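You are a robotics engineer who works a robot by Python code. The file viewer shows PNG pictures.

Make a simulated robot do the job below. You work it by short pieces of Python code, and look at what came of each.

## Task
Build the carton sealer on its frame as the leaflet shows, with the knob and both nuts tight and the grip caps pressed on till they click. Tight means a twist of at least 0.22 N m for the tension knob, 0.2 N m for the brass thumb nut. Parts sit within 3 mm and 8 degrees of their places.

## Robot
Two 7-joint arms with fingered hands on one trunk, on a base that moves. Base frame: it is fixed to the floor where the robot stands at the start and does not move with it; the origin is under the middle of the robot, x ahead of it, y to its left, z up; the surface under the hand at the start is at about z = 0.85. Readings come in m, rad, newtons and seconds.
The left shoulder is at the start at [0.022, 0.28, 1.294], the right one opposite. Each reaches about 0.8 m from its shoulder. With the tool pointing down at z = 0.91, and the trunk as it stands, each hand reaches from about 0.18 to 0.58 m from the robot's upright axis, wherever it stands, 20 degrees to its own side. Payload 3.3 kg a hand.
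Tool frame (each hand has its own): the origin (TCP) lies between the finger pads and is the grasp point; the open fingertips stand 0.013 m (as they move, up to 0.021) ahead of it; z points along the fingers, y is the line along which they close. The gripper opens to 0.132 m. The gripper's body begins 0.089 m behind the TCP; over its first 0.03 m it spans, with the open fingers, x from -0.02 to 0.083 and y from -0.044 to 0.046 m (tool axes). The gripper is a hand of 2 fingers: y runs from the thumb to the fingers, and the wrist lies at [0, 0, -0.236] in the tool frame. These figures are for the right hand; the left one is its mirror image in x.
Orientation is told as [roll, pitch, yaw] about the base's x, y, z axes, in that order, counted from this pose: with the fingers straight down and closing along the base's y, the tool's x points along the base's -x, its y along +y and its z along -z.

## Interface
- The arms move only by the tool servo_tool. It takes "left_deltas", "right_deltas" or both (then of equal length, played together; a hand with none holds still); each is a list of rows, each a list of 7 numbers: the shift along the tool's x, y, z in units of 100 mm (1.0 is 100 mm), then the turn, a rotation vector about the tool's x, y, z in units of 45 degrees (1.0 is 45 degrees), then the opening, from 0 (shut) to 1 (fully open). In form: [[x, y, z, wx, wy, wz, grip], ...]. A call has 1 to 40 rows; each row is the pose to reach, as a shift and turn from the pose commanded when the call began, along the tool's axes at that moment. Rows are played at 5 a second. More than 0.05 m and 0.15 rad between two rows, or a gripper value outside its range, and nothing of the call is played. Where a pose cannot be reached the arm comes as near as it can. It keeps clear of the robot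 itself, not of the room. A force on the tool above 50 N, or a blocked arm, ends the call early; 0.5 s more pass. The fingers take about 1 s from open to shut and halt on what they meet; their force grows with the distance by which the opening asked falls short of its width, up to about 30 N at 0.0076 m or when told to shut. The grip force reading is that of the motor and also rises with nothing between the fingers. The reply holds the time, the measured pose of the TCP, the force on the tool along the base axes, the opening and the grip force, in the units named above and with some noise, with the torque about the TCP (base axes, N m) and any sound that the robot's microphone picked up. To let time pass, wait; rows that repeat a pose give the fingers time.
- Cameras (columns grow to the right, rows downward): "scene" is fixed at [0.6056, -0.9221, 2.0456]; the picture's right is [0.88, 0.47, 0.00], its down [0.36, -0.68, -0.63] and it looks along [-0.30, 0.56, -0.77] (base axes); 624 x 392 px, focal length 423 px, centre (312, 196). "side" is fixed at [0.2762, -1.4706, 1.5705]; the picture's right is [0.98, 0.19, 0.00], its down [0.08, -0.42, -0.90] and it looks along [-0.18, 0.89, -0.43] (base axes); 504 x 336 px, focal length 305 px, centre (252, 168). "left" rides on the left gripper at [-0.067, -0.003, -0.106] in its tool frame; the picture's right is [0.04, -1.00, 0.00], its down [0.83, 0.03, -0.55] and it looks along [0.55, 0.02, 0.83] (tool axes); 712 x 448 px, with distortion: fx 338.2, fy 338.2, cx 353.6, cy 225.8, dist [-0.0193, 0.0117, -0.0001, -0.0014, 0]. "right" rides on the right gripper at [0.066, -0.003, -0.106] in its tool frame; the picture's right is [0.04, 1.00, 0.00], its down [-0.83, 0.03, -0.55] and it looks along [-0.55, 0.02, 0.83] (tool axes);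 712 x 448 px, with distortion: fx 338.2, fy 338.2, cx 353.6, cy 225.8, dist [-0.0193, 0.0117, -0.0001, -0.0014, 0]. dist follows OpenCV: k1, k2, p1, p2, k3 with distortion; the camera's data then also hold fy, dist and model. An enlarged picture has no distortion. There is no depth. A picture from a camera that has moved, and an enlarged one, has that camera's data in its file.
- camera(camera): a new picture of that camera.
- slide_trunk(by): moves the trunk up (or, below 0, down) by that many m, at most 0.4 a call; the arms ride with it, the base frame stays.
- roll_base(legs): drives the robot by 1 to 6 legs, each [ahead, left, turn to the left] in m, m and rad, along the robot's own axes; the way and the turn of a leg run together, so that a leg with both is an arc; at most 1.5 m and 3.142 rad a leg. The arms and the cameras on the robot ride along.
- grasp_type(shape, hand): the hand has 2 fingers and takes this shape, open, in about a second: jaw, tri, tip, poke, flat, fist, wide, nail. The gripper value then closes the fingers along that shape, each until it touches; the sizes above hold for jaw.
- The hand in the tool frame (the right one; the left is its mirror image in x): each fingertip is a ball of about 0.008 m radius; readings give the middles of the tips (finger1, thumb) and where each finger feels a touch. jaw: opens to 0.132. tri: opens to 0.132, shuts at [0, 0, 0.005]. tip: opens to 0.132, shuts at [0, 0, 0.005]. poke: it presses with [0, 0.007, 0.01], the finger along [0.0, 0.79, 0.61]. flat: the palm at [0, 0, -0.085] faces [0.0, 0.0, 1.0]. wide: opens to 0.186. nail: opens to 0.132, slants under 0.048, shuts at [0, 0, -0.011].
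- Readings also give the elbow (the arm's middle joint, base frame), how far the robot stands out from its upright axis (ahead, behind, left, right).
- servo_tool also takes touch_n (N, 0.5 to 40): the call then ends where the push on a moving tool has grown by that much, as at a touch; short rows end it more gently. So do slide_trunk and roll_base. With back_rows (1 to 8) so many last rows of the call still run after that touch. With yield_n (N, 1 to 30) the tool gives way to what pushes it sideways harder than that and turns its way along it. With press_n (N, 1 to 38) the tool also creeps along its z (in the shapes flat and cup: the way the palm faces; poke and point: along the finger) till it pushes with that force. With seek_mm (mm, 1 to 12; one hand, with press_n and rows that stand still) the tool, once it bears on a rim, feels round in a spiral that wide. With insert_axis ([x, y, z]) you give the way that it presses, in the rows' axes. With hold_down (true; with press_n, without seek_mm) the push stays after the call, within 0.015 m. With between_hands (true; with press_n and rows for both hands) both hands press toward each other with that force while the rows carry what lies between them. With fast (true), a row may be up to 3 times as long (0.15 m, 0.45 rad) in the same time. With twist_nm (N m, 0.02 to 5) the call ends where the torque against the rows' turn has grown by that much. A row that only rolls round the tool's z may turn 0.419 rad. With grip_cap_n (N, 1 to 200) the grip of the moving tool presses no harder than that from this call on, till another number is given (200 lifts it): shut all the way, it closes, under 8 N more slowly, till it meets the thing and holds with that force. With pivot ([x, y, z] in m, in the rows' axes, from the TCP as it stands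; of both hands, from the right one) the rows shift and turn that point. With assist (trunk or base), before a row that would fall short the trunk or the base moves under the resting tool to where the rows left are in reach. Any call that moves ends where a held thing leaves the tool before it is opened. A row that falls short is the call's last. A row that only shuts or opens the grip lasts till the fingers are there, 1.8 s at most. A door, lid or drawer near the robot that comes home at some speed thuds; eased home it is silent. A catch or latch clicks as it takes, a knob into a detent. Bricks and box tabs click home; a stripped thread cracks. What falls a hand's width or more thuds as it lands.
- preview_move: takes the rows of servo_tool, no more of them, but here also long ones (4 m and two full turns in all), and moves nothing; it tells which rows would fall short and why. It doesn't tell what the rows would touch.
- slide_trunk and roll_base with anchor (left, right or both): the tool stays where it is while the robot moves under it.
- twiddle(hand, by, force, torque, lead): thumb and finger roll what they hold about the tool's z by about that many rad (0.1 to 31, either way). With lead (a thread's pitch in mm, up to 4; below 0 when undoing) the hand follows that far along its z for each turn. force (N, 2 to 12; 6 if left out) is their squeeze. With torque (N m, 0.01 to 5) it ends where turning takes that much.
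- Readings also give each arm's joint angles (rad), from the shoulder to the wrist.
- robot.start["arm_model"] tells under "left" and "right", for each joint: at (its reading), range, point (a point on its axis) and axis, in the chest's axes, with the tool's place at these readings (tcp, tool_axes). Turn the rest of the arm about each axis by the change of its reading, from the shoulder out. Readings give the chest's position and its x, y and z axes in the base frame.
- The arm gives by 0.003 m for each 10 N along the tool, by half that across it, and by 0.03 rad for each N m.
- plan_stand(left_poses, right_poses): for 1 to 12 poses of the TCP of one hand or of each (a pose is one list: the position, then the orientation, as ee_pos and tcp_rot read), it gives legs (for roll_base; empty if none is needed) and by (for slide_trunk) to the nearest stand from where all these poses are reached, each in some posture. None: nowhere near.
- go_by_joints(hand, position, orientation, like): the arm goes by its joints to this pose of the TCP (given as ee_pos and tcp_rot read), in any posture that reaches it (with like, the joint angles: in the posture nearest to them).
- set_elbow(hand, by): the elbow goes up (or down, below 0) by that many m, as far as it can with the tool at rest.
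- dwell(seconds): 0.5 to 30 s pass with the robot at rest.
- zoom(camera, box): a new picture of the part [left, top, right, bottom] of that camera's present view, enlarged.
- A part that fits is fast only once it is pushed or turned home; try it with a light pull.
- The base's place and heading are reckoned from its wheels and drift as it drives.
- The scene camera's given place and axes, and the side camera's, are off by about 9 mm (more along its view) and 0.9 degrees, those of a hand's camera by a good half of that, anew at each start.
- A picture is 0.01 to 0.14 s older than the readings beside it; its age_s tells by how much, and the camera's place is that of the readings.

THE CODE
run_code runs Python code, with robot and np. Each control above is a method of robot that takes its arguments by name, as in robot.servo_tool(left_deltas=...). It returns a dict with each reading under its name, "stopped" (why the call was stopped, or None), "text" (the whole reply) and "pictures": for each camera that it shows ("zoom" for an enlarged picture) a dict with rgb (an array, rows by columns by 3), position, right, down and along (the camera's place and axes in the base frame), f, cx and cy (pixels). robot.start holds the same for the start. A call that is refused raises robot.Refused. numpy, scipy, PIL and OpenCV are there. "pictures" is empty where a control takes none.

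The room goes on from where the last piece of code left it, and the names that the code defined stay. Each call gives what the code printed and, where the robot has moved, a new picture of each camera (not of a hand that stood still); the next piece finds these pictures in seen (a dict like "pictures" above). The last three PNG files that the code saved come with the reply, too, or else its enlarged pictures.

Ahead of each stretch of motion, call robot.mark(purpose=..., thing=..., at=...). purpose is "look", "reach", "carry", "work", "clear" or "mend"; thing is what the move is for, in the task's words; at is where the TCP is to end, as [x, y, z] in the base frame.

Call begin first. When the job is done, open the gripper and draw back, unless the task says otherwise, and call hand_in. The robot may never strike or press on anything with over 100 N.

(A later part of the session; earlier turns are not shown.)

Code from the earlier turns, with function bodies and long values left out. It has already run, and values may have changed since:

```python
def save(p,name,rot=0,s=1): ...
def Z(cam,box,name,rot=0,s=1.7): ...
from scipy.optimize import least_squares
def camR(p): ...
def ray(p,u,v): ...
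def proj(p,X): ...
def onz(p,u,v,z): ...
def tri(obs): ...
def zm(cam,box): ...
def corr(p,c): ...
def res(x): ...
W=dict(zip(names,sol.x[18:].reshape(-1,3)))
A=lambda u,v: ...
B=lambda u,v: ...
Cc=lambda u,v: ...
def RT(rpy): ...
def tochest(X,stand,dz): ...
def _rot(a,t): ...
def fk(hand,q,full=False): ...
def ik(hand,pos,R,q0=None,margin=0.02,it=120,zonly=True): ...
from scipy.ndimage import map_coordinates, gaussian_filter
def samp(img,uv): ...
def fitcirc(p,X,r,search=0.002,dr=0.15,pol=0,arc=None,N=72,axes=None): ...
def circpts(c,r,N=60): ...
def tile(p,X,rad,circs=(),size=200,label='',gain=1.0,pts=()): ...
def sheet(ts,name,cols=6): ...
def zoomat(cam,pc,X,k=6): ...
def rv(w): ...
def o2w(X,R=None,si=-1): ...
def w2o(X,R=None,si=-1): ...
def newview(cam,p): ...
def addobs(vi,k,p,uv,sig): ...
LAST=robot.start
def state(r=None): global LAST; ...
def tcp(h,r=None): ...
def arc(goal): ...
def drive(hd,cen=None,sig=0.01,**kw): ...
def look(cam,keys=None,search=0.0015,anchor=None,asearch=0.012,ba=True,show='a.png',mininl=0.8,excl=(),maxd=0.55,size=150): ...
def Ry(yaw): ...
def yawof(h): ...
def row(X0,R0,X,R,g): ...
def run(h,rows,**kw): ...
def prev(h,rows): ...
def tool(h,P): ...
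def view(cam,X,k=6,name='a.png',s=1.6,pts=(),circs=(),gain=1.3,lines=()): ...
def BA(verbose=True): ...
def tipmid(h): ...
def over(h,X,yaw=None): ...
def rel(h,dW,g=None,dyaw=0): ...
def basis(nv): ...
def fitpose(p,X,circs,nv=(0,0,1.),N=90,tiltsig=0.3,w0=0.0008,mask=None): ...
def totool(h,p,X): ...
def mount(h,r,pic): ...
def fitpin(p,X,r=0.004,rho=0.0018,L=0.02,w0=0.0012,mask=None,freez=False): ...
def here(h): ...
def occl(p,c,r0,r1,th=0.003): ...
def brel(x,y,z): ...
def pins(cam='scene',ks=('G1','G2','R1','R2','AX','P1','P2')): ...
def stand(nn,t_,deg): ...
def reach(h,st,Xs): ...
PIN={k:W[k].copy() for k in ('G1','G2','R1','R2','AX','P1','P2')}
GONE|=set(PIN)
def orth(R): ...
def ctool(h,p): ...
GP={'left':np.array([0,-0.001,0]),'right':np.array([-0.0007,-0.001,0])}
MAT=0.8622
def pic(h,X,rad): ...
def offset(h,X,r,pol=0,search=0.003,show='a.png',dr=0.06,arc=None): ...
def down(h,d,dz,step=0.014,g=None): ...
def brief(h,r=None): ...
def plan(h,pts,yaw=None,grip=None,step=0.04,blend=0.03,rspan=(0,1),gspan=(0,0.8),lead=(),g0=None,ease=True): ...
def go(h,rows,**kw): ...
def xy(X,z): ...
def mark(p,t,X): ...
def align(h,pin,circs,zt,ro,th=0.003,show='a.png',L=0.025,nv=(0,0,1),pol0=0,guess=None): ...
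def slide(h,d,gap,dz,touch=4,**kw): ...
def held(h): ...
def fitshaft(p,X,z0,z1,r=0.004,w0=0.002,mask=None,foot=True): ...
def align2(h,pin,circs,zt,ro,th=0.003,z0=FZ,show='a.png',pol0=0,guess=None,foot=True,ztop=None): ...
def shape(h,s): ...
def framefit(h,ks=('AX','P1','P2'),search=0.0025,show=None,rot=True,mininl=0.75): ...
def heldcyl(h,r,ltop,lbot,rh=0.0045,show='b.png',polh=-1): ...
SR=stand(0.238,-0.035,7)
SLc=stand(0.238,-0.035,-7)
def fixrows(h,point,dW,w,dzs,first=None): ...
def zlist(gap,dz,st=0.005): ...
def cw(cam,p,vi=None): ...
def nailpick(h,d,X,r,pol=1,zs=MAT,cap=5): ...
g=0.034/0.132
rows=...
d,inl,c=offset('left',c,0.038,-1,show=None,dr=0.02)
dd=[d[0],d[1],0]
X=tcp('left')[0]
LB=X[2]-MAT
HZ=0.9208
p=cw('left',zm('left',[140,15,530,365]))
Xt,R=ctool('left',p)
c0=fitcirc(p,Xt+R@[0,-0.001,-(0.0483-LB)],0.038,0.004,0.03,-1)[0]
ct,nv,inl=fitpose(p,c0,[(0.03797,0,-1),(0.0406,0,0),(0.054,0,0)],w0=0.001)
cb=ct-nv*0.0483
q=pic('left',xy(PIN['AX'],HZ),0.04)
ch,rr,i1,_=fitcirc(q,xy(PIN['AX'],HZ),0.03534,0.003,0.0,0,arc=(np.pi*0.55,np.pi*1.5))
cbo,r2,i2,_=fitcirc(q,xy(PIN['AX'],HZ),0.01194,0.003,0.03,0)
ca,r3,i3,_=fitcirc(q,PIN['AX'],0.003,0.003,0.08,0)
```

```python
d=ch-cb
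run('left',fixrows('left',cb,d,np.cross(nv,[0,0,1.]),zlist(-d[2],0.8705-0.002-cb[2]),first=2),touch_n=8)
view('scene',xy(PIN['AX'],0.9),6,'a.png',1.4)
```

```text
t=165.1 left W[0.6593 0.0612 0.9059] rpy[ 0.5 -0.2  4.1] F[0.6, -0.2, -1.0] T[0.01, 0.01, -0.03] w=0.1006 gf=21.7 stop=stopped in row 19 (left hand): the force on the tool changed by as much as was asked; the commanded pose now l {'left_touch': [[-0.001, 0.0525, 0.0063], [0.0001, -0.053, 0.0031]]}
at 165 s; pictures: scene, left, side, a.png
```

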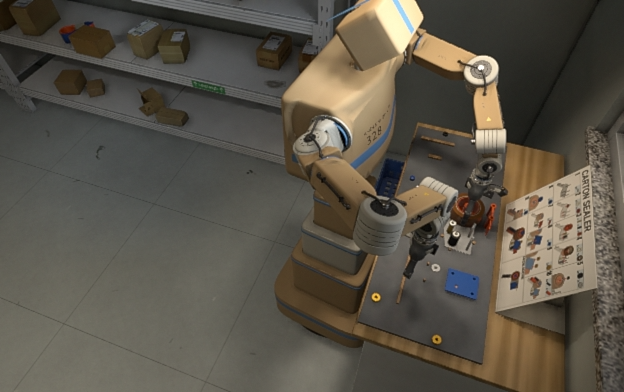

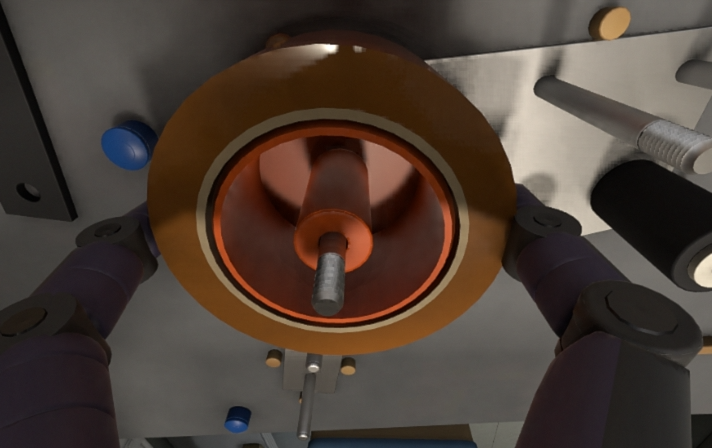

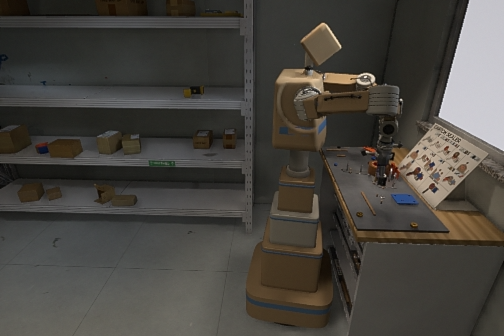

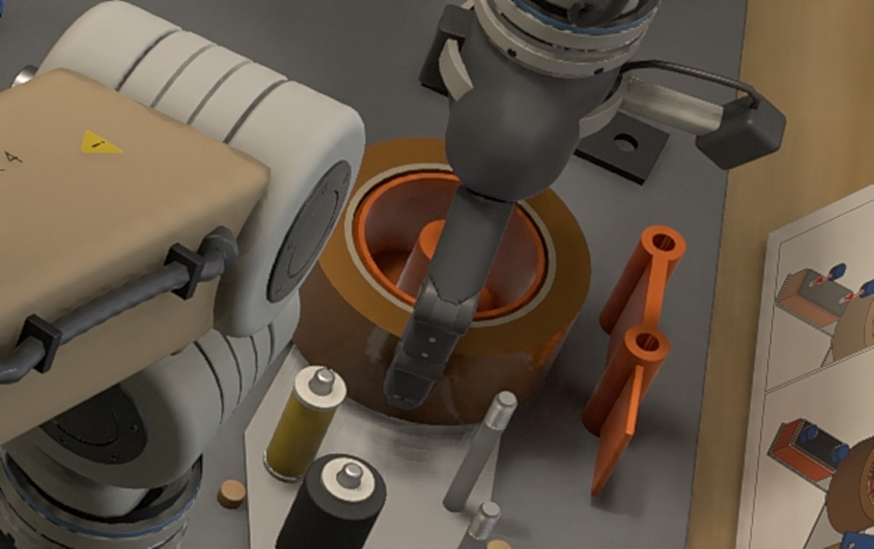

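```python
X=tcp('left')[0]; g=0.122/0.132; park=xy(W['spring'],0.985)+[0.02,-0.05,0]
mark('clear','tape roll',park)
run('left',[rel('left',[0,0,0],g),rel('left',[0,0,0.002],g)],grip_cap_n=30)
go('left',plan('left',[xy(X,0.995),park],yaw=40,lead=(0.015,),step=0.042,blend=0.04,rspan=(0.3,1)))
mark('reach','steel washer',xy(W['sw'],0.8585))
drive(SR[2],SR[:2],sig=0.004)
look('right',anchor=['sw'],asearch=0.008,search=0.002,show=None)
print(tcp('right')[0],yawof('right'),W['sw'])
p=pic('right',W['sw'],0.02); print(fitcirc(p,W['sw'],0.0045,0.001,0.1,-1))
view('right',W['sw'],3,'a.png',1.2)
```

```text
t=167.4 left W[0.6592 0.0623 0.9092] rpy[ 0.5 -0.2  4.1] F[0.7, 0.0, -1.5] T[0.06, 0.01, 0.01] w=0.1227 gf=0.0 stop=None {}
t=170.8 left W[0.5016 0.3721 0.9819] rpy[-0.2  0.1 39.8] F[0.0, 0.8, -0.6] T[-0.02, -0.05, 0.0] w=0.1227 gf=0.0 stop=None {}
None [0.247, 0.0014, 0.274] 172.2
anchor sw [ 1.4 -0.3  0. ] 27.7 1.0
right view 21 ['sw', 'nut2', 'h1', 'h2', 'gdA', 'pg5']
BA med 0.26 out [] drift [-4.6  0.5 -0.  -0.  -0.  -5.8] view [-0.1  0.  -0.1 -0.3  0.  -0.5]
[ 0.6412 -0.1782  0.9853] 7.973643791965968 [ 0.638  -0.1774  0.8652]
(array([ 0.638 , -0.1774,  0.8652]), np.float64(0.004711124257083538), np.float64(0.8888888888888888), 0.45265297392266174)
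at 172 s; pictures: scene, right, left, side, a.png
```

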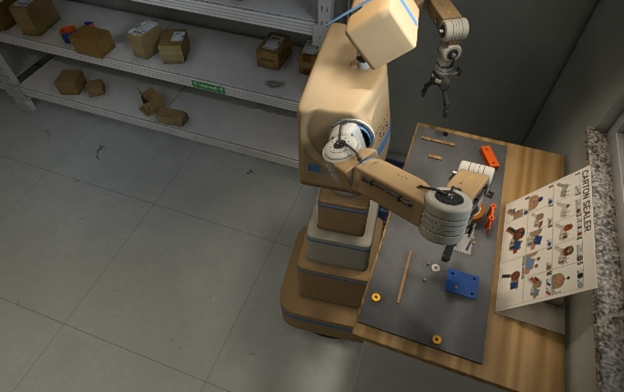

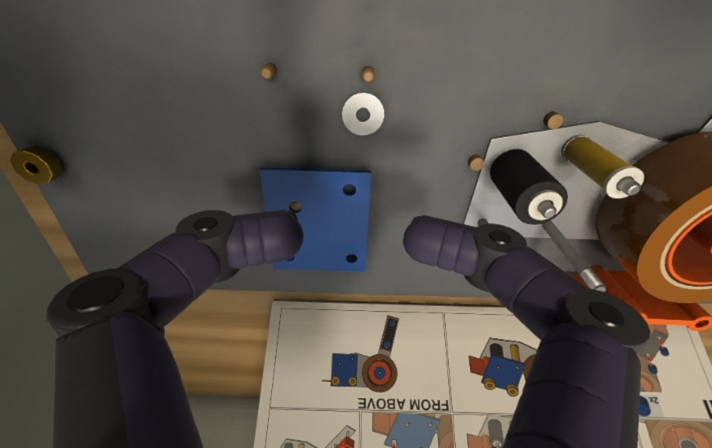

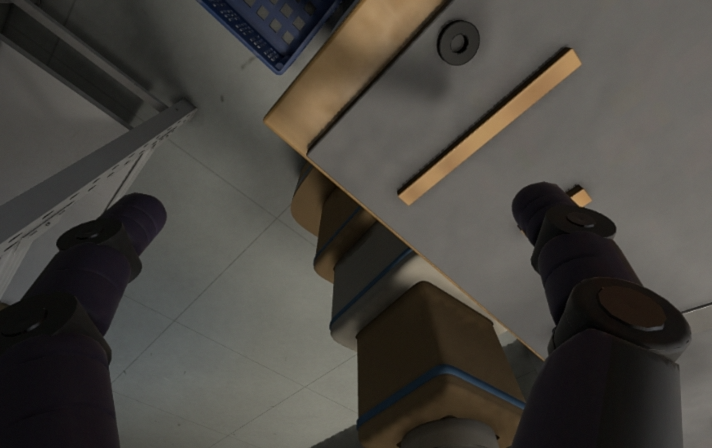

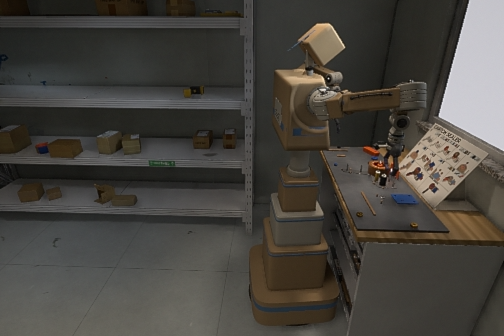

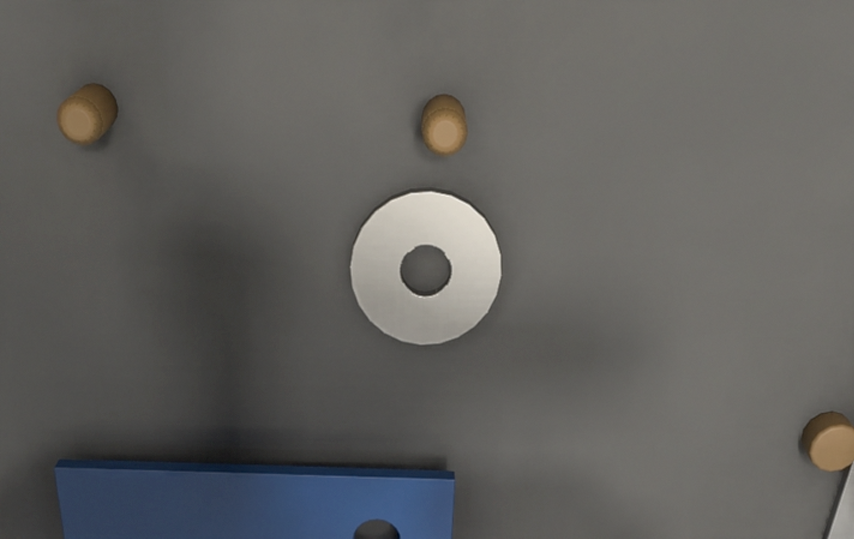

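```python
go('right',plan('right',[xy(W['sw'],0.94),xy(W['sw'],0.882)],yaw=8,step=0.03,blend=0.03))
d,inl,c=offset('right',W['sw'],0.0138,1,show=None,search=0.004); assert inl>0.7
nailpick('right',d,c,0.0138)
GONE.add('sw'); X=tcp('right')[0]
mark('carry','steel washer',xy(PIN['AX'],0.92))
go('right',plan('right',[xy(X,0.985),xy(PIN['AX'],0.992),xy(PIN['AX']+[0,0.002,0],0.979)],yaw=-10,lead=(0.008,0.016,0.026),blend=0.04,step=0.04,rspan=(0.25,0.9)))
assert held('right')
SWC=[(0.0047,0,0),(0.0138,0,0)]
d=align('right','AX',SWC,-0.0055,0.0138)
```

```text
t=173.7 right W[ 0.638  -0.1783  0.8828] rpy[-0.2 -0.3  7.9] F[-0.1, 0.0, 0.6] T[-0.04, -0.03, 0.02] w=0.0324 gf=0.0 stop=None {}
part [ 0.6381 -0.1753  0.8652] dia 27.9 inl 0.99 d [  0.6   3.  -17.1]
t=174.8 right W[ 0.639  -0.1749  0.8586] rpy[-0.1 -0.2  7.8] F[-0.8, 1.1, 1.9] T[-0.01, 0.01, 0.0] w=0.0327 gf=0.1 stop=None {'right_touch': [[0.0017, 0.0199, -0.0034], None]}
part [ 0.6388 -0.1755  0.8652] dia 27.74 inl 0.99 d [-0.9 -0.5  6.4]
t=176.7 right W[ 0.6378 -0.1738  0.8587] rpy[-0.1 -0.2  7.8] F[0.2, 2.1, 2.8] T[-0.08, 0.01, -0.03] w=0.0214 gf=5.1 stop=None {'right_mean force': [0.44, 0.49, 2.21], 'right_touch': [[0.0019, 0.013, -0.0051], [-0.0023, -0.015, -0.0047]]}
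t=179.8 right W[0.6607 0.0627 0.9796] rpy[-0.2  0.2 -9.7] F[0.2, -0.6, -0.2] T[-0.04, 0.0, 0.03] w=0.0193 gf=4.9 stop=None {'right_touch': [[0.0002, 0.0125, -0.0047], [0.0, -0.0137, -0.0034]]}
held [-1.  -2.4 -5. ] tilt [-1.1 -1.2] 0.71 pin [0.657  0.0606 0.9462] 1.0 d [ -2.5   2.3 -36.9]
at 180 s; pictures: scene, right, side, a.png
```

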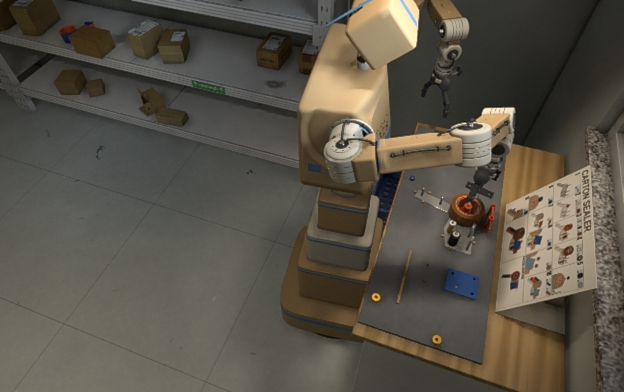

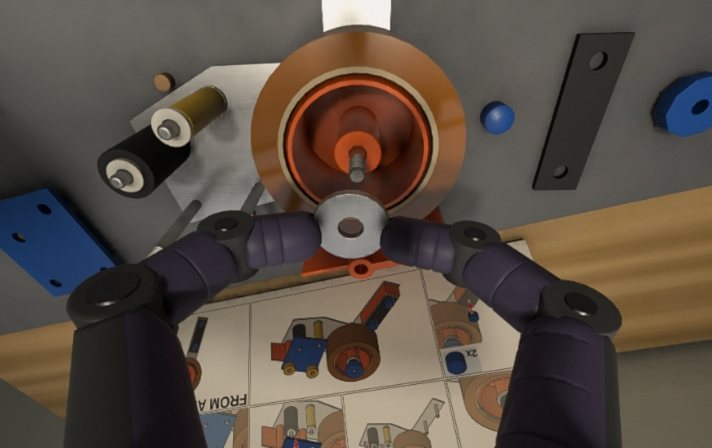

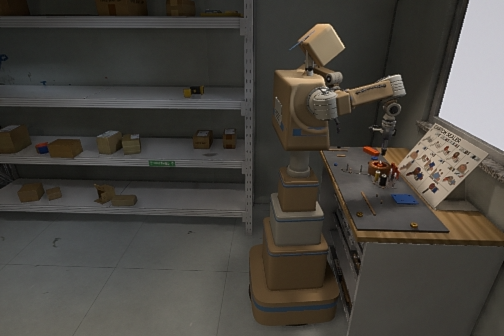

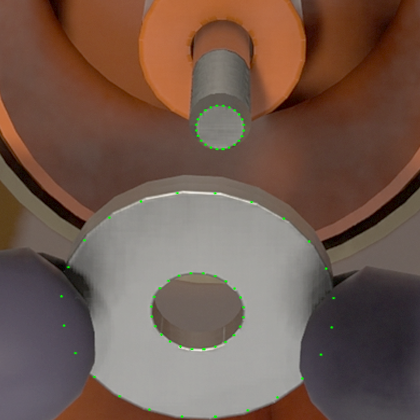

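```python
look('right',search=0.003,show=None,mininl=0.75)
d=align('right','AX',SWC,-0.0055,0.0138,show=None)
gap=-d[2]-0.003
run('right',fixrows('right',tcp('right')[0],d,np.zeros(3),zlist(gap,-gap-(0.9462-HZ)+0.002),first=2),touch_n=4)
view('right',tool('right',[0,0,0.0]),3,'a.png',0.9,gain=1.5)
```

```text
right view 22 ['h1', 'h3', 'knob', 'gdB', 'bpA', 'bpB', 'pg5']
BA med 0.26 out [] drift [-3.8  1.   0.  -0.  -0.  -7. ] view [ 0.5  0.1  0.2 -0.4 -0.5 -0.5]
held [-1.  -2.2 -5. ] tilt [-1.1 -1.1] 0.71 pin [0.6585 0.0609 0.9462] 1.0 d [ -2.3   2.2 -37.1]
t=183.2 right W[0.6576 0.065  0.9219] rpy[-0.1  0.1 -9.6] F[2.0, -2.3, -0.2] T[0.0, 0.05, -0.02] w=0.0189 gf=4.7 stop=stopped in row 13 (right hand): the force on the tool changed by as much as was asked; the commanded pose now  {'right_touch': [[-0.0005, 0.0123, -0.0032], [-0.0002, -0.0135, -0.0045]]}
at 183 s; pictures: scene, right, side, a.png
```

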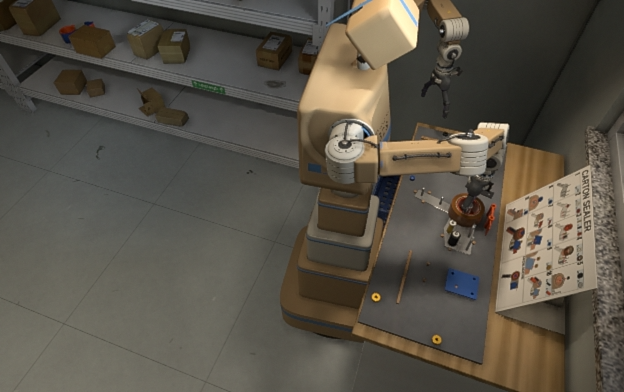

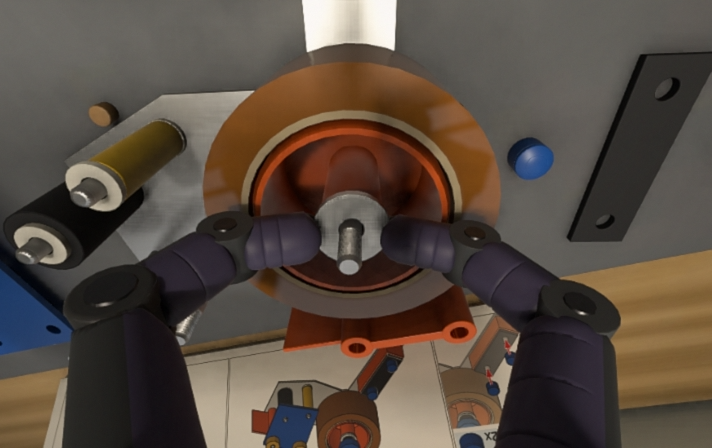

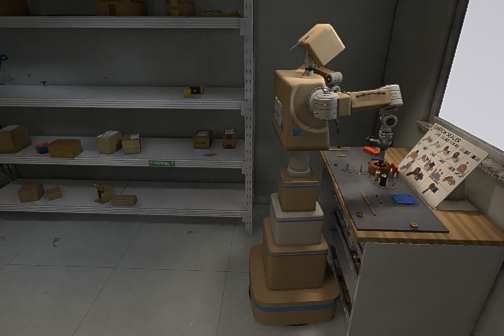

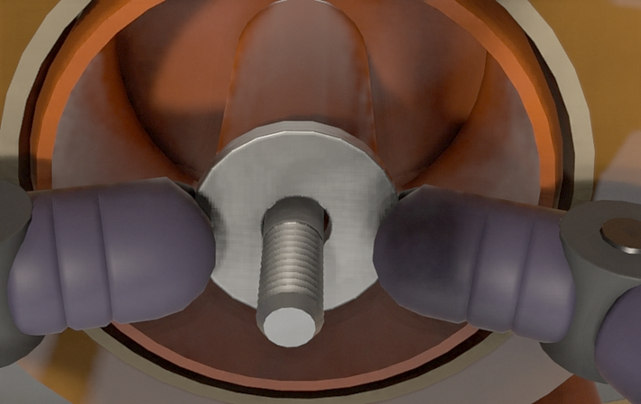

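```python
X=tcp('right')[0]; g=0.034/0.132; park=brel(0.35,-0.25,1.02)
mark('clear','steel washer',park)
run('right',[rel('right',[0.0005,-0.0007,-0.0015],0.0),rel('right',[0.0005,-0.0007,-0.0015],g),rel('right',[0.0005,-0.0007,0.0],g)],grip_cap_n=30)
go('right',plan('right',[xy(X,1.01),park],yaw=8,lead=(0.012,),step=0.04,blend=0.04,rspan=(0.3,1)))
mark('reach','spring',xy(W['spring'],0.8585))
drive(SLc[2],SLc[:2],sig=0.004)
shape('left','nail')
look('right',search=0.003,show=None,ba=False)
p=pic('left',W['spring'],0.02); print(fitcirc(p,W['spring'],0.0115,0.004,0.15,0),W['spring'],tcp('left')[0],yawof('left'))
view('left',W['spring'],4,'a.png',1.0,gain=2)
view('scene',xy(PIN['AX'],0.92),6,'b.png',1.4)
```

```text
t=184.9 right W[0.6576 0.0661 0.9224] rpy[-0.1  0.1 -9.6] F[0.0, -0.1, 0.8] T[-0.03, 0.0, -0.03] w=0.0321 gf=0.0 stop=None {}
t=187.1 right W[ 0.6468 -0.1493  1.0195] rpy[0.2 0.1 7.9] F[0.7, 0.6, 0.2] T[0.03, 0.0, -0.03] w=0.0323 gf=0.0 stop=None {}
None [0.2457, -0.0045, 0.023] 188.5
right view 23 ['h3', 'pg5', 'pg7']
(array([0.4819, 0.4231, 0.8704]), np.float64(0.010996230480670001), np.float64(0.7638888888888888), 0.34596109502130923) [0.4813 0.4223 0.8704] [0.5006 0.3754 0.9815] 40.10888326728137
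at 189 s; pictures: scene, right, left, side, a.png, b.png
```

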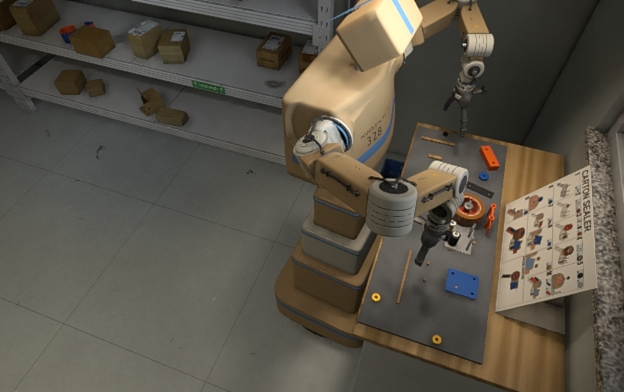

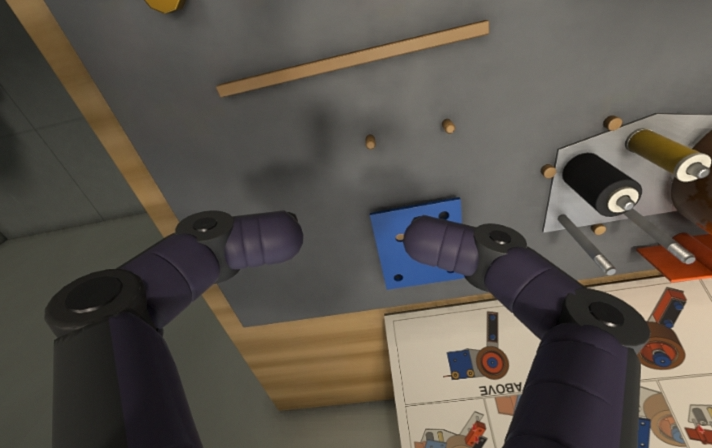

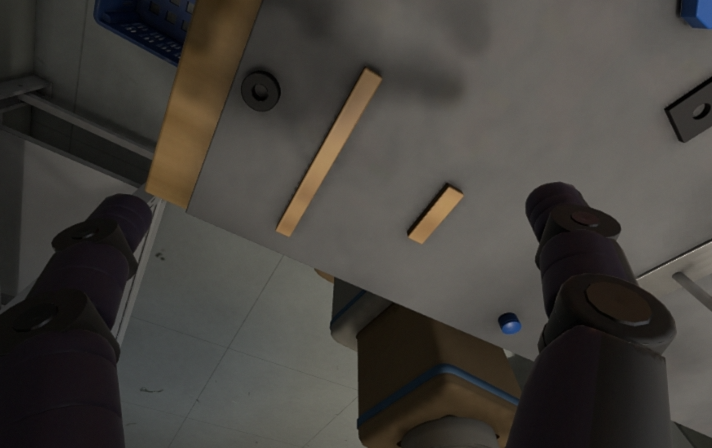

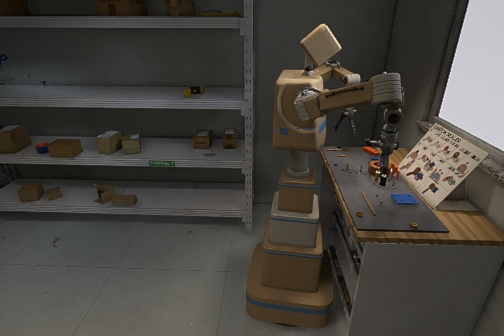

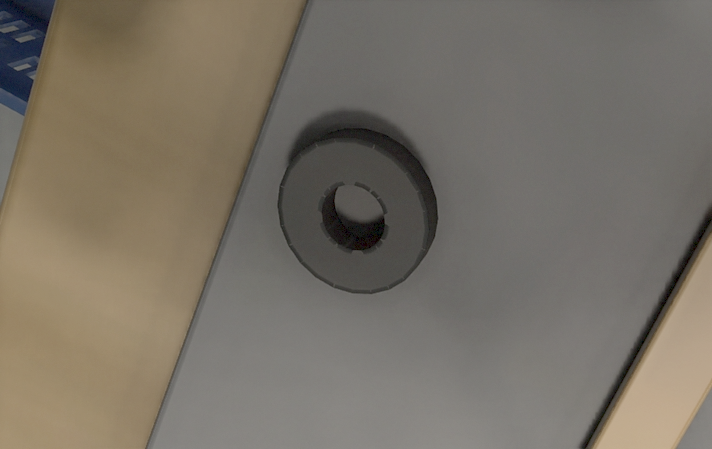

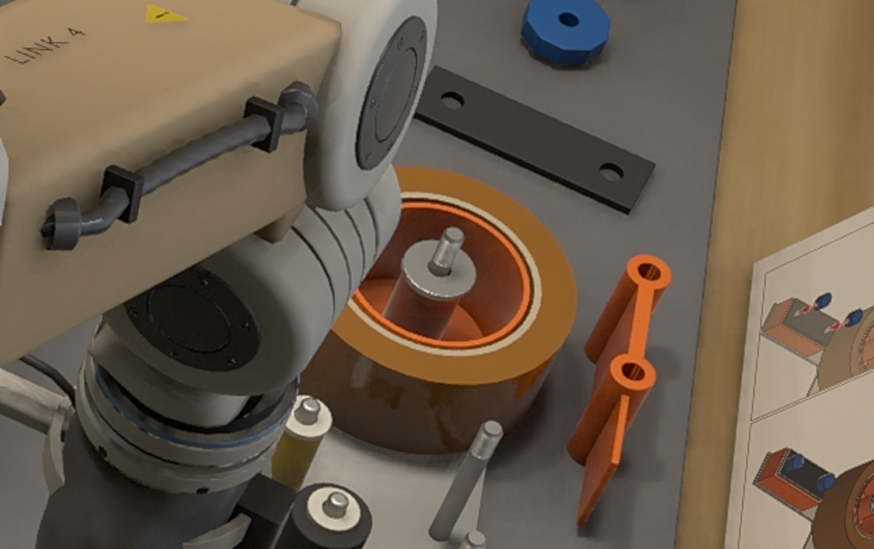

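```python
BA()
go('left',plan('left',[xy(W['spring'],0.95),xy(W['spring'],0.886)],yaw=88,grip=0.032/0.132,step=0.022,blend=0.04,rspan=(0,0.8),gspan=(0,0.7)),grip_cap_n=30)
d,inl,c=offset('left',W['spring'],0.011,0,show='a.png',search=0.005); assert inl>0.6
nailpick('left',d,c,0.011,pol=0,cap=6)
view('left',tool('left',[0,0,-0.008]),3.5,'b.png',1.0,gain=2)
```

```text
BA med 0.27 out [] drift [-3.6 -0.9  0.  -0.  -0.  -1.4] view [-0.1 -0.   0.1 -0.   0.3 -0. ]
t=192.4 left W[0.4832 0.4238 0.8855] rpy[-0.   0.1 87.8] F[0.5, 0.1, 0.2] T[0.04, 0.0, -0.01] w=0.0298 gf=0.0 stop=None {}
part [0.4812 0.4234 0.8704] dia 21.73 inl 0.88 d [ -1.6   0.5 -15.4]
t=193.3 left W[0.4816 0.4217 0.8616] rpy[ 0.1  0.1 87.8] F[0.5, 0.2, 0.6] T[0.0, 0.01, 0.04] w=0.0298 gf=0.0 stop=None {}
part [0.481  0.4226 0.8704] dia 22.0 inl 0.67 d [-0.4 -0.4  8.4]
t=196.1 left W[0.4799 0.4215 0.8579] rpy[-0.   0.1 87.8] F[-0.1, 0.4, 2.2] T[0.06, 0.01, -0.03] w=0.0181 gf=5.9 stop=None {'left_mean force': [0.3, 0.38, 1.3], 'left_touch': [[-0.0003, 0.0107, -0.0116], [0.001, -0.0116, -0.0115]]}
at 196 s; pictures: scene, left, side, a.png, b.png
```

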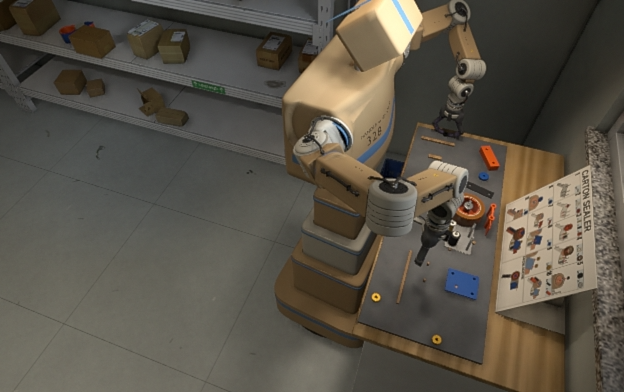

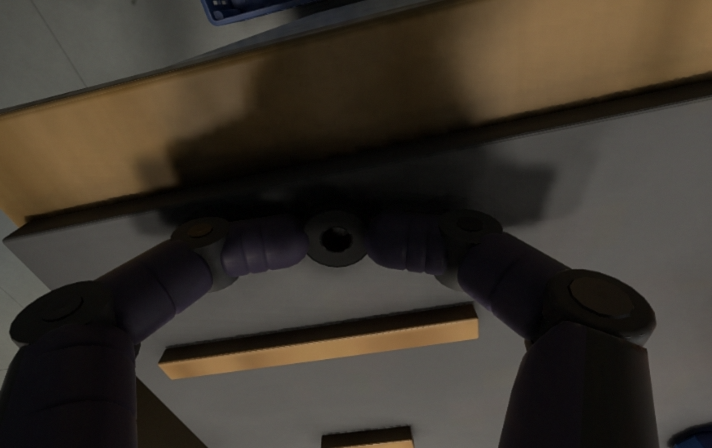

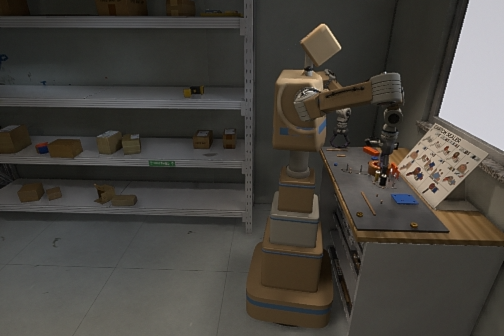

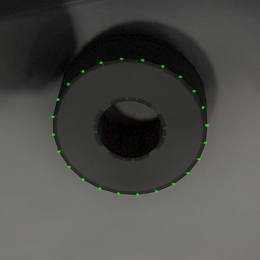

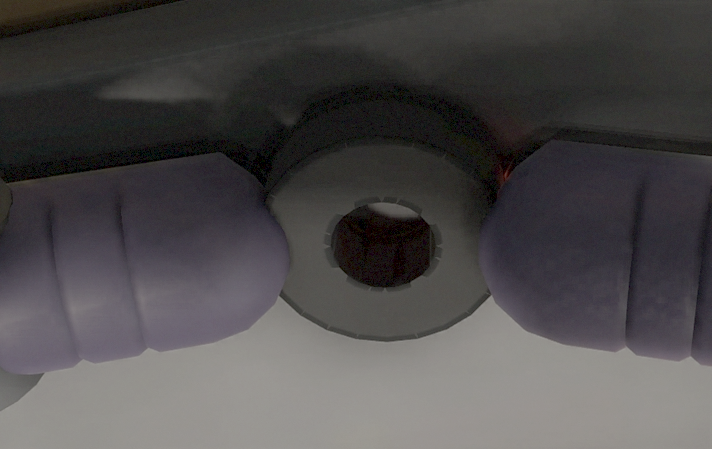

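```python
GONE.add('spring'); X=tcp('left')[0]
mark('carry','spring',xy(PIN['AX'],0.921))
run('left',[rel('left',[0,0,z]) for z in (0.008,0.016,0.026)]); assert held('left')
go('left',plan('left',[xy(X+[0.02,-0.02,0],0.97),xy(PIN['AX'],0.988),xy(PIN['AX'],0.973)],yaw=30,blend=0.06,step=0.042,rspan=(0.1,0.9)))
assert held('left')
look('left',search=0.003,show=None,mininl=0.75)
SPC=[(0.011,0,0),(0.0046,0,0)]
d=align('left','AX',SPC,-0.012,0.011,th=0.008)
```

```text
t=197.1 left W[0.481  0.422  0.8841] rpy[-0.   0.1 87.8] F[-0.6, 0.0, 0.3] T[0.0, -0.03, 0.0] w=0.0173 gf=5.7 stop=None {'left_touch': [[-0.0008, 0.009, -0.0105], [0.0004, -0.0107, -0.0118]]}
t=200.6 left W[0.6601 0.062  0.9717] rpy[-0.1 -0.2 30.1] F[-0.7, -0.3, 0.4] T[-0.04, -0.02, 0.03] w=0.0153 gf=5.9 stop=None {'left_touch': [[-0.0013, 0.0086, -0.0097], [-0.0002, -0.0118, -0.0094]]}
left view 24 ['h1', 'pg3', 'pg7']
BA med 0.25 out [] drift [-3.7 -1.4  0.   0.   0.  -1.3] view [-0.1 -0.4 -0.   0.1  0.2  0. ]
held [  0.1  -2.1 -10. ] tilt [ 0.8 -3. ] 0.65 pin [0.6587 0.0611 0.9462] 0.74 d [ -1.6   2.2 -35.5]
at 201 s; pictures: scene, left, side, a.png
```

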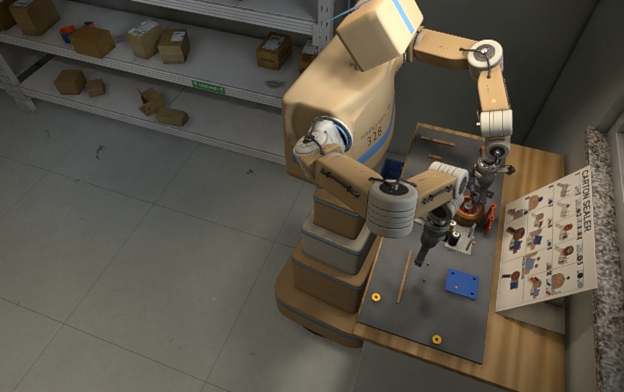

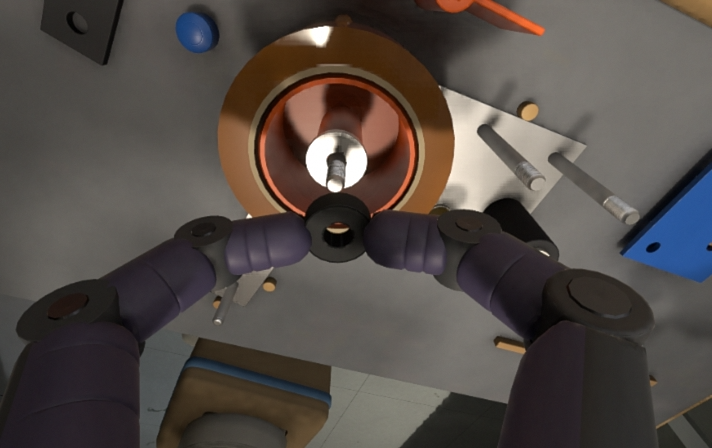

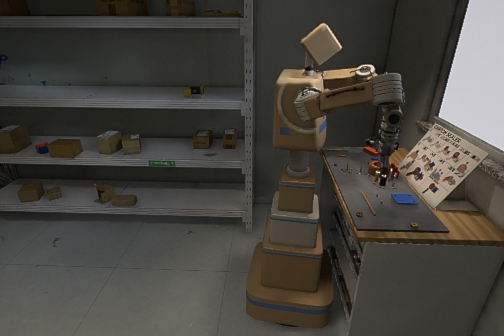

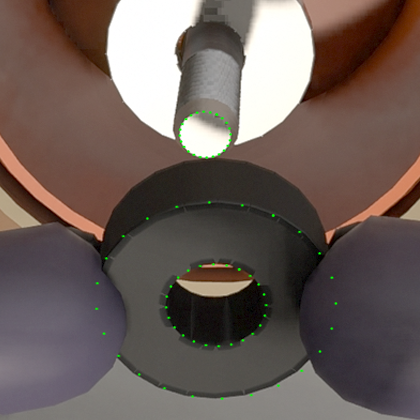

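```python
d[:2]+=[0.0001,-0.0004]; gap=-d[2]-0.008
run('left',fixrows('left',tcp('left')[0],d,np.zeros(3),zlist(gap,-gap-(0.9462-HZ-0.003)+0.0015),first=2),touch_n=4)
view('left',tool('left',[0,0,0.0]),3,'a.png',0.9,gain=1.8)
```

```text
t=203.8 left W[0.6577 0.0623 0.926 ] rpy[ 0.  -0.2 30.1] F[1.0, -0.7, -0.1] T[-0.01, -0.02, 0.0] w=0.0145 gf=6.4 stop=stopped in row 12 (left hand): the force on the tool changed by as much as was asked; the commanded pose now l {'left_touch': [[-0.0012, 0.0082, -0.0074], [-0.0005, -0.0117, -0.008]]}
at 204 s; pictures: scene, left, side, a.png
```

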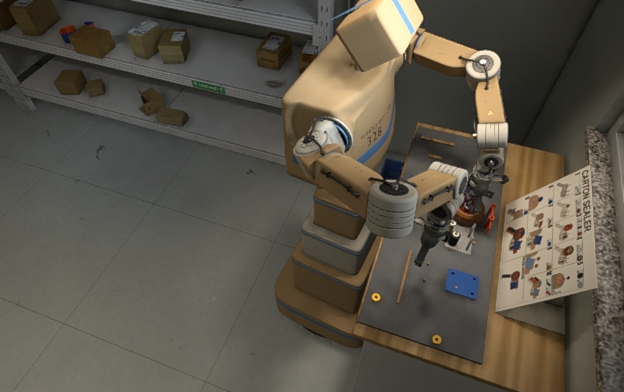

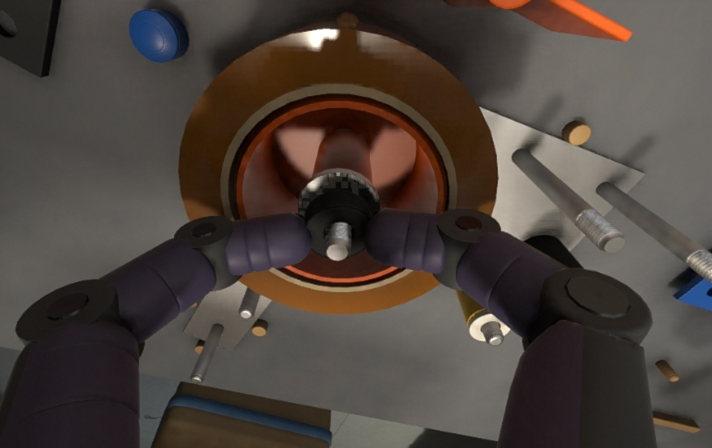

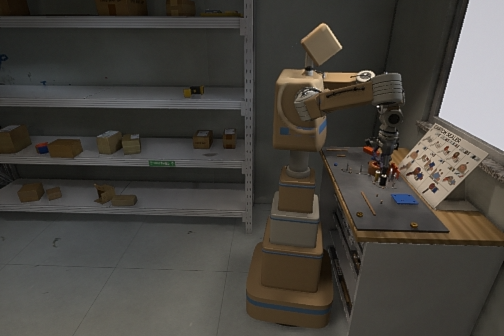

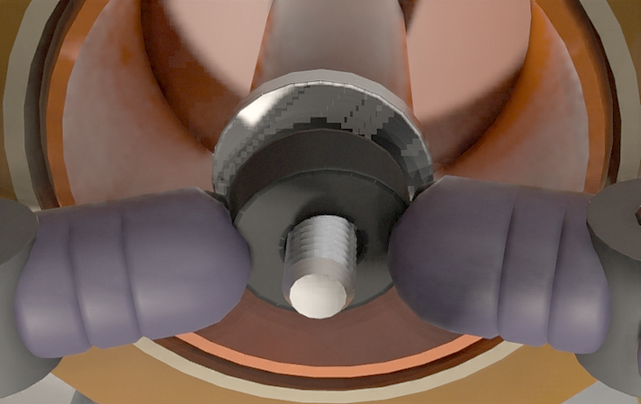

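```python
X=tcp('left')[0]; g=0.032/0.132
mark('clear','spring',xy(X,0.975))
run('left',[rel('left',[0,0,-0.001],g),rel('left',[0,0,0.0],g),rel('left',[0,0,0.015],g),rel('left',[0,0,0.04],g),rel('left',[0,0,0.055],g)],grip_cap_n=30)
mark('reach','tension knob',xy(W['knob'],0.875))
shape('left','tip')
go('left',plan('left',[xy(W['knob'],0.98),xy(W['knob'],0.915)],yaw=70,grip=0.056/0.132,step=0.04,blend=0.045,rspan=(0,0.8),gspan=(0,0.7)))
print(W['knob'],LAST['left_fingertips'])
view('left',W['knob'],3,'a.png',1.3,gain=1.8)
view('side',W['knob'],6,'b.png',2,gain=1.8)
view('side',(W['nut1']+W['nut2'])/2,6,'c.png',2,gain=1.8)
```

```text
t=206.1 left W[0.6582 0.0632 0.9828] rpy[-0.1 -0.2 30.1] F[-0.1, 0.1, -0.1] T[0.0, 0.02, 0.01] w=0.0295 gf=0.0 stop=None {}
t=209.7 left W[0.6733 0.2612 0.9152] rpy[ 0.2  0.2 70. ] F[0.1, -0.4, 0.4] T[-0.02, -0.01, 0.0] w=0.0557 gf=0.1 stop=None {}
[0.6732 0.2637 0.8762] [[0.0003, 0.0362, 0.0056], [0.0002, -0.0362, 0.005]]
at 210 s; pictures: scene, left, side, a.png, b.png, c.png
```

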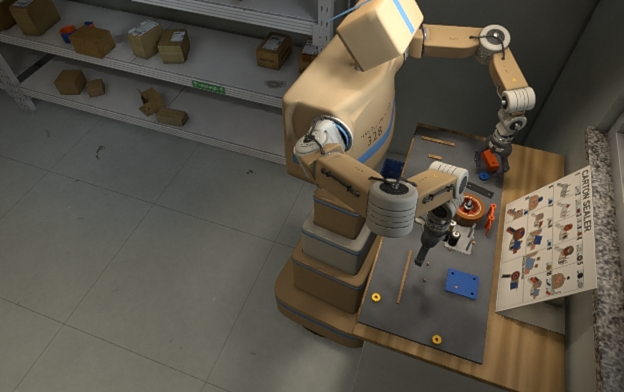

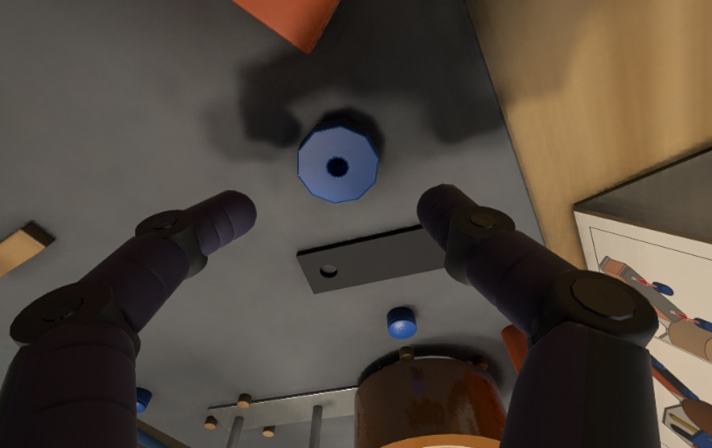

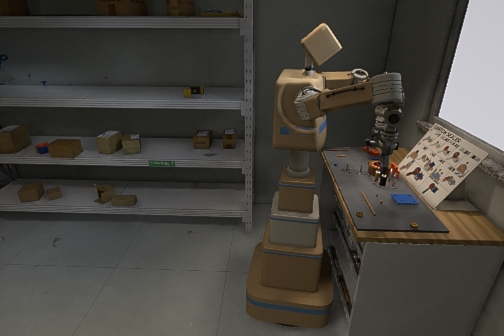

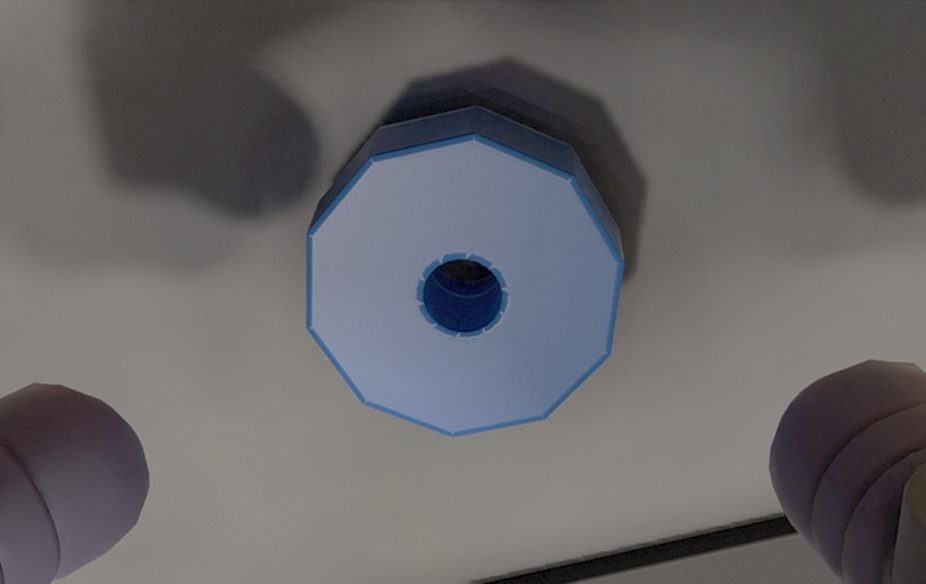

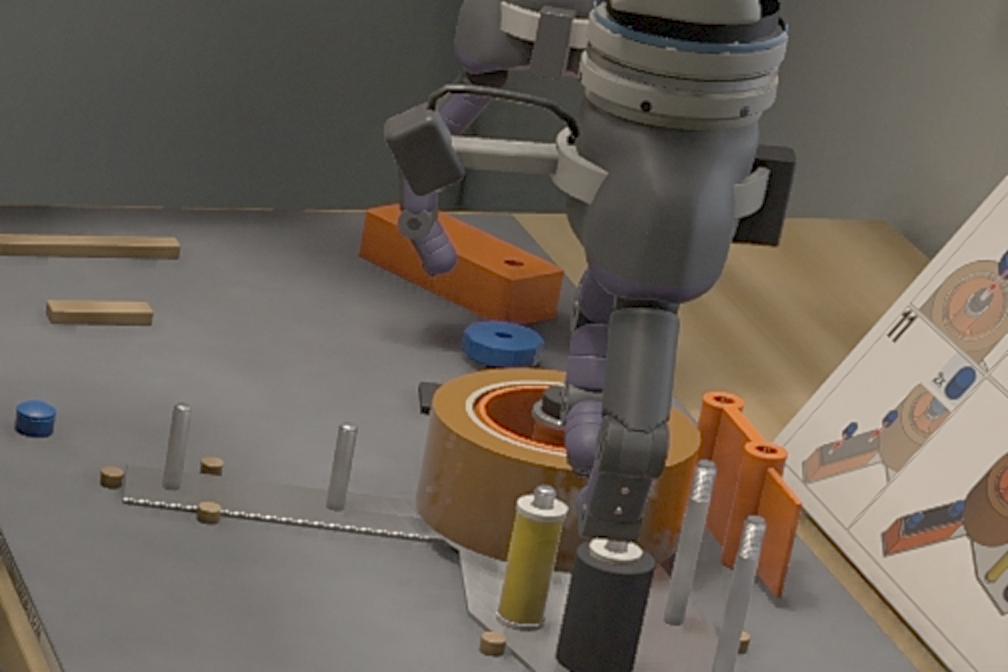

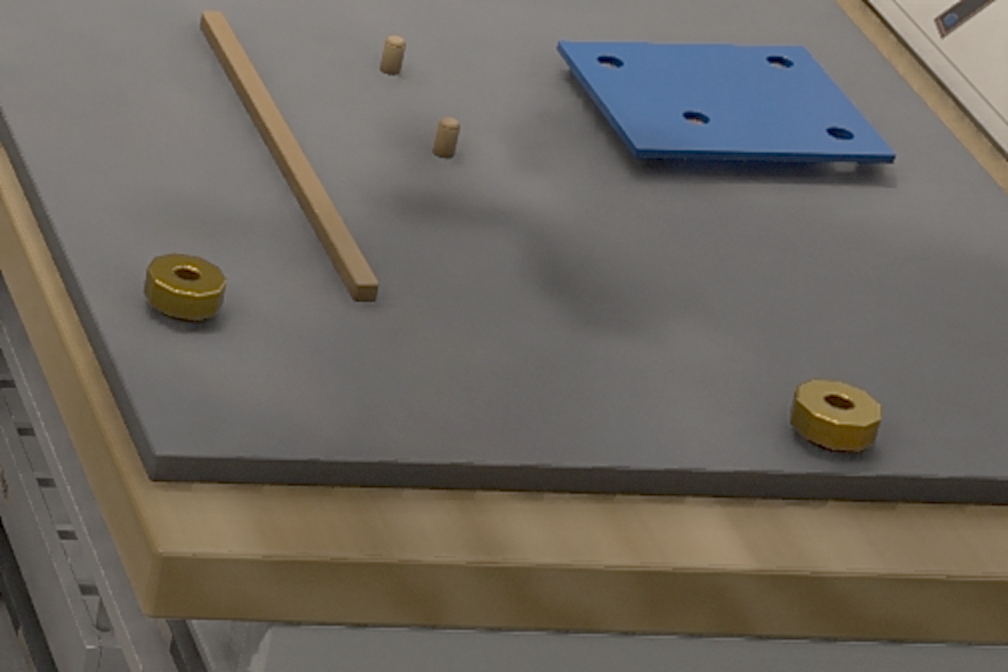

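```python
def polypts(c,a,ang,nv=(0,0,1.),m=5,ns=10):
    ex,ey,nv=basis(np.array(nv,float)); P=[];Nn=[]
    for i in range(ns):
        t=ang+i*2*np.pi/ns; nn=np.cos(t)*ex+np.sin(t)*ey; tg=np.cross(nv,nn)
        for s in np.linspace(-0.75,0.75,m): P.append(c+a*nn+s*a*np.tan(np.pi/ns)*tg);Nn.append(nn)
    return np.array(P),np.array(Nn)
def fitpoly(p,c,a,da=0.001,free=False,w0=0.0006):
    img=gaussian_filter(np.sqrt(p['rgb'].astype(np.float32)/255),(1,1,0)); px=np.linalg.norm(c-p['position'])/p['f']; best=(-1,); c=np.array(c,float); nv=np.array([0,0,1.])
    for aa in np.arange(a-da,a+da+1e-9,0.00015):
        for ang in np.radians(np.arange(0,36,1.5)):
            P,Nn=polypts(c,aa,ang); g=np.sqrt(np.linalg.norm(samp(img,proj(p,P-Nn*0.00025))-samp(img,proj(p,P+Nn*0.00025)),axis=-1)).mean()
            if g>best[0]: best=(g,aa,ang)
    _,aa,ang=best; x=np.r_[c,a if free else aa,ang,0,0]
    for w in (w0,w0/2):
        P,Nn=polypts(x[:3],x[3] if w<w0 else aa,x[4],[x[5],x[6],1],9); s=np.linspace(-w,w,31); Q=P[:,None]+s[None,:,None]*Nn[:,None]
        g=np.linalg.norm(samp(img,proj(p,Q-Nn[:,None]*px))-samp(img,proj(p,Q+Nn[:,None]*px)),axis=-1); i=g.argmax(1); ok=(i>0)&(i<30); D=Q[np.arange(len(P)),i]-p['position']
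        def f(y):
            P,Nn=polypts(y[:3],y[3],y[4],[y[5],y[6],1],9); m=np.array([y[5],y[6],1]); t=((y[:3]-p['position'])@m)/(D@m)
            e=np.sum((p['position']+t[:,None]*D-P)*Nn,1)[ok]/px
            return np.r_[e,(y[3]-a)/1e-6 if free else (y[2]-c[2])/1e-6,y[5:]/(0.2 if free else 1e-4)]
        so=least_squares(f,x,loss='soft_l1',f_scale=1,x_scale=[1e-3]*4+[.05]*3); x=so.x
    nv=np.array([x[5],x[6],1]); return x[:3],x[3],x[4],nv/np.linalg.norm(nv),float((np.abs(so.fun[:-3])<2).sum()/90)
p=pic('left',W['knob'],0.026); ch,rr,inl,_=fitcirc(p,W['knob'],0.0043,0.004,0.1,-1); print(ch,rr,inl)
c,KA,ang,nv,inl=fitpoly(p,ch,0.017); print(c,KA,np.degrees(ang),inl)
Xt,R=ctool('left',p); cur=np.degrees(np.arctan2(R[1,1],R[0,1])); dy=(np.degrees(ang)-cur+18)%36-18; d=c-(Xt+R@GP['left']); print(cur,dy,d)
save(tile(p,c,0.024,pts=polypts(c,KA,ang,m=2)[0],size=330,gain=1.6),'a.png')
def downturn(h,d,dz,dyaw,step=0.014,g=None):
    rows=down(h,d,dz,step,g); n_=len(rows)
    for i,q in enumerate(rows): q[5]=-dyaw/45*min(1,(i+1)/max(1,n_-1))
    return rows
assert inl>0.6
run('left',downturn('left',d,0.8772-tcp('left')[0][2],dy,g=0.048/0.132))
p=pic('left',W['knob'],0.026); ch=fitcirc(p,c,0.0043,0.003,0.1,-1)[0]; c,a_,ang,nv,inl=fitpoly(p,ch,KA,0.0004); Xt,R=ctool('left',p); d=c-(Xt+R@GP['left']); print(d,a_,inl,LAST['left_fingertips'])
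view('left',W['knob'],3,'b.png',1.0,gain=1.8)
```

```text
[0.6731 0.2633 0.8762] 0.004397884151701271 1.0
[0.6731 0.263  0.8762] 0.017002653964359557 8.834537733826089 0.8
159.94055943276726 -7.106021698941163 [-0.0009  0.0009 -0.0396]
t=211.3 left W[0.6715 0.2638 0.8768] rpy[-0.1  0.2 63. ] F[0.7, -1.6, 4.3] T[0.04, 0.1, 0.1] w=0.0469 gf=0.0 stop=None {'left_touch': [[-0.001, 0.0327, 0.014], None]}
[ 0.0013 -0.0008  0.0003] 0.01682838607028002 0.8888888888888888 [[0.0001, 0.032, 0.0058], [-0.0002, -0.032, 0.0051]]
at 211 s; pictures: scene, left, side, a.png, b.png
```

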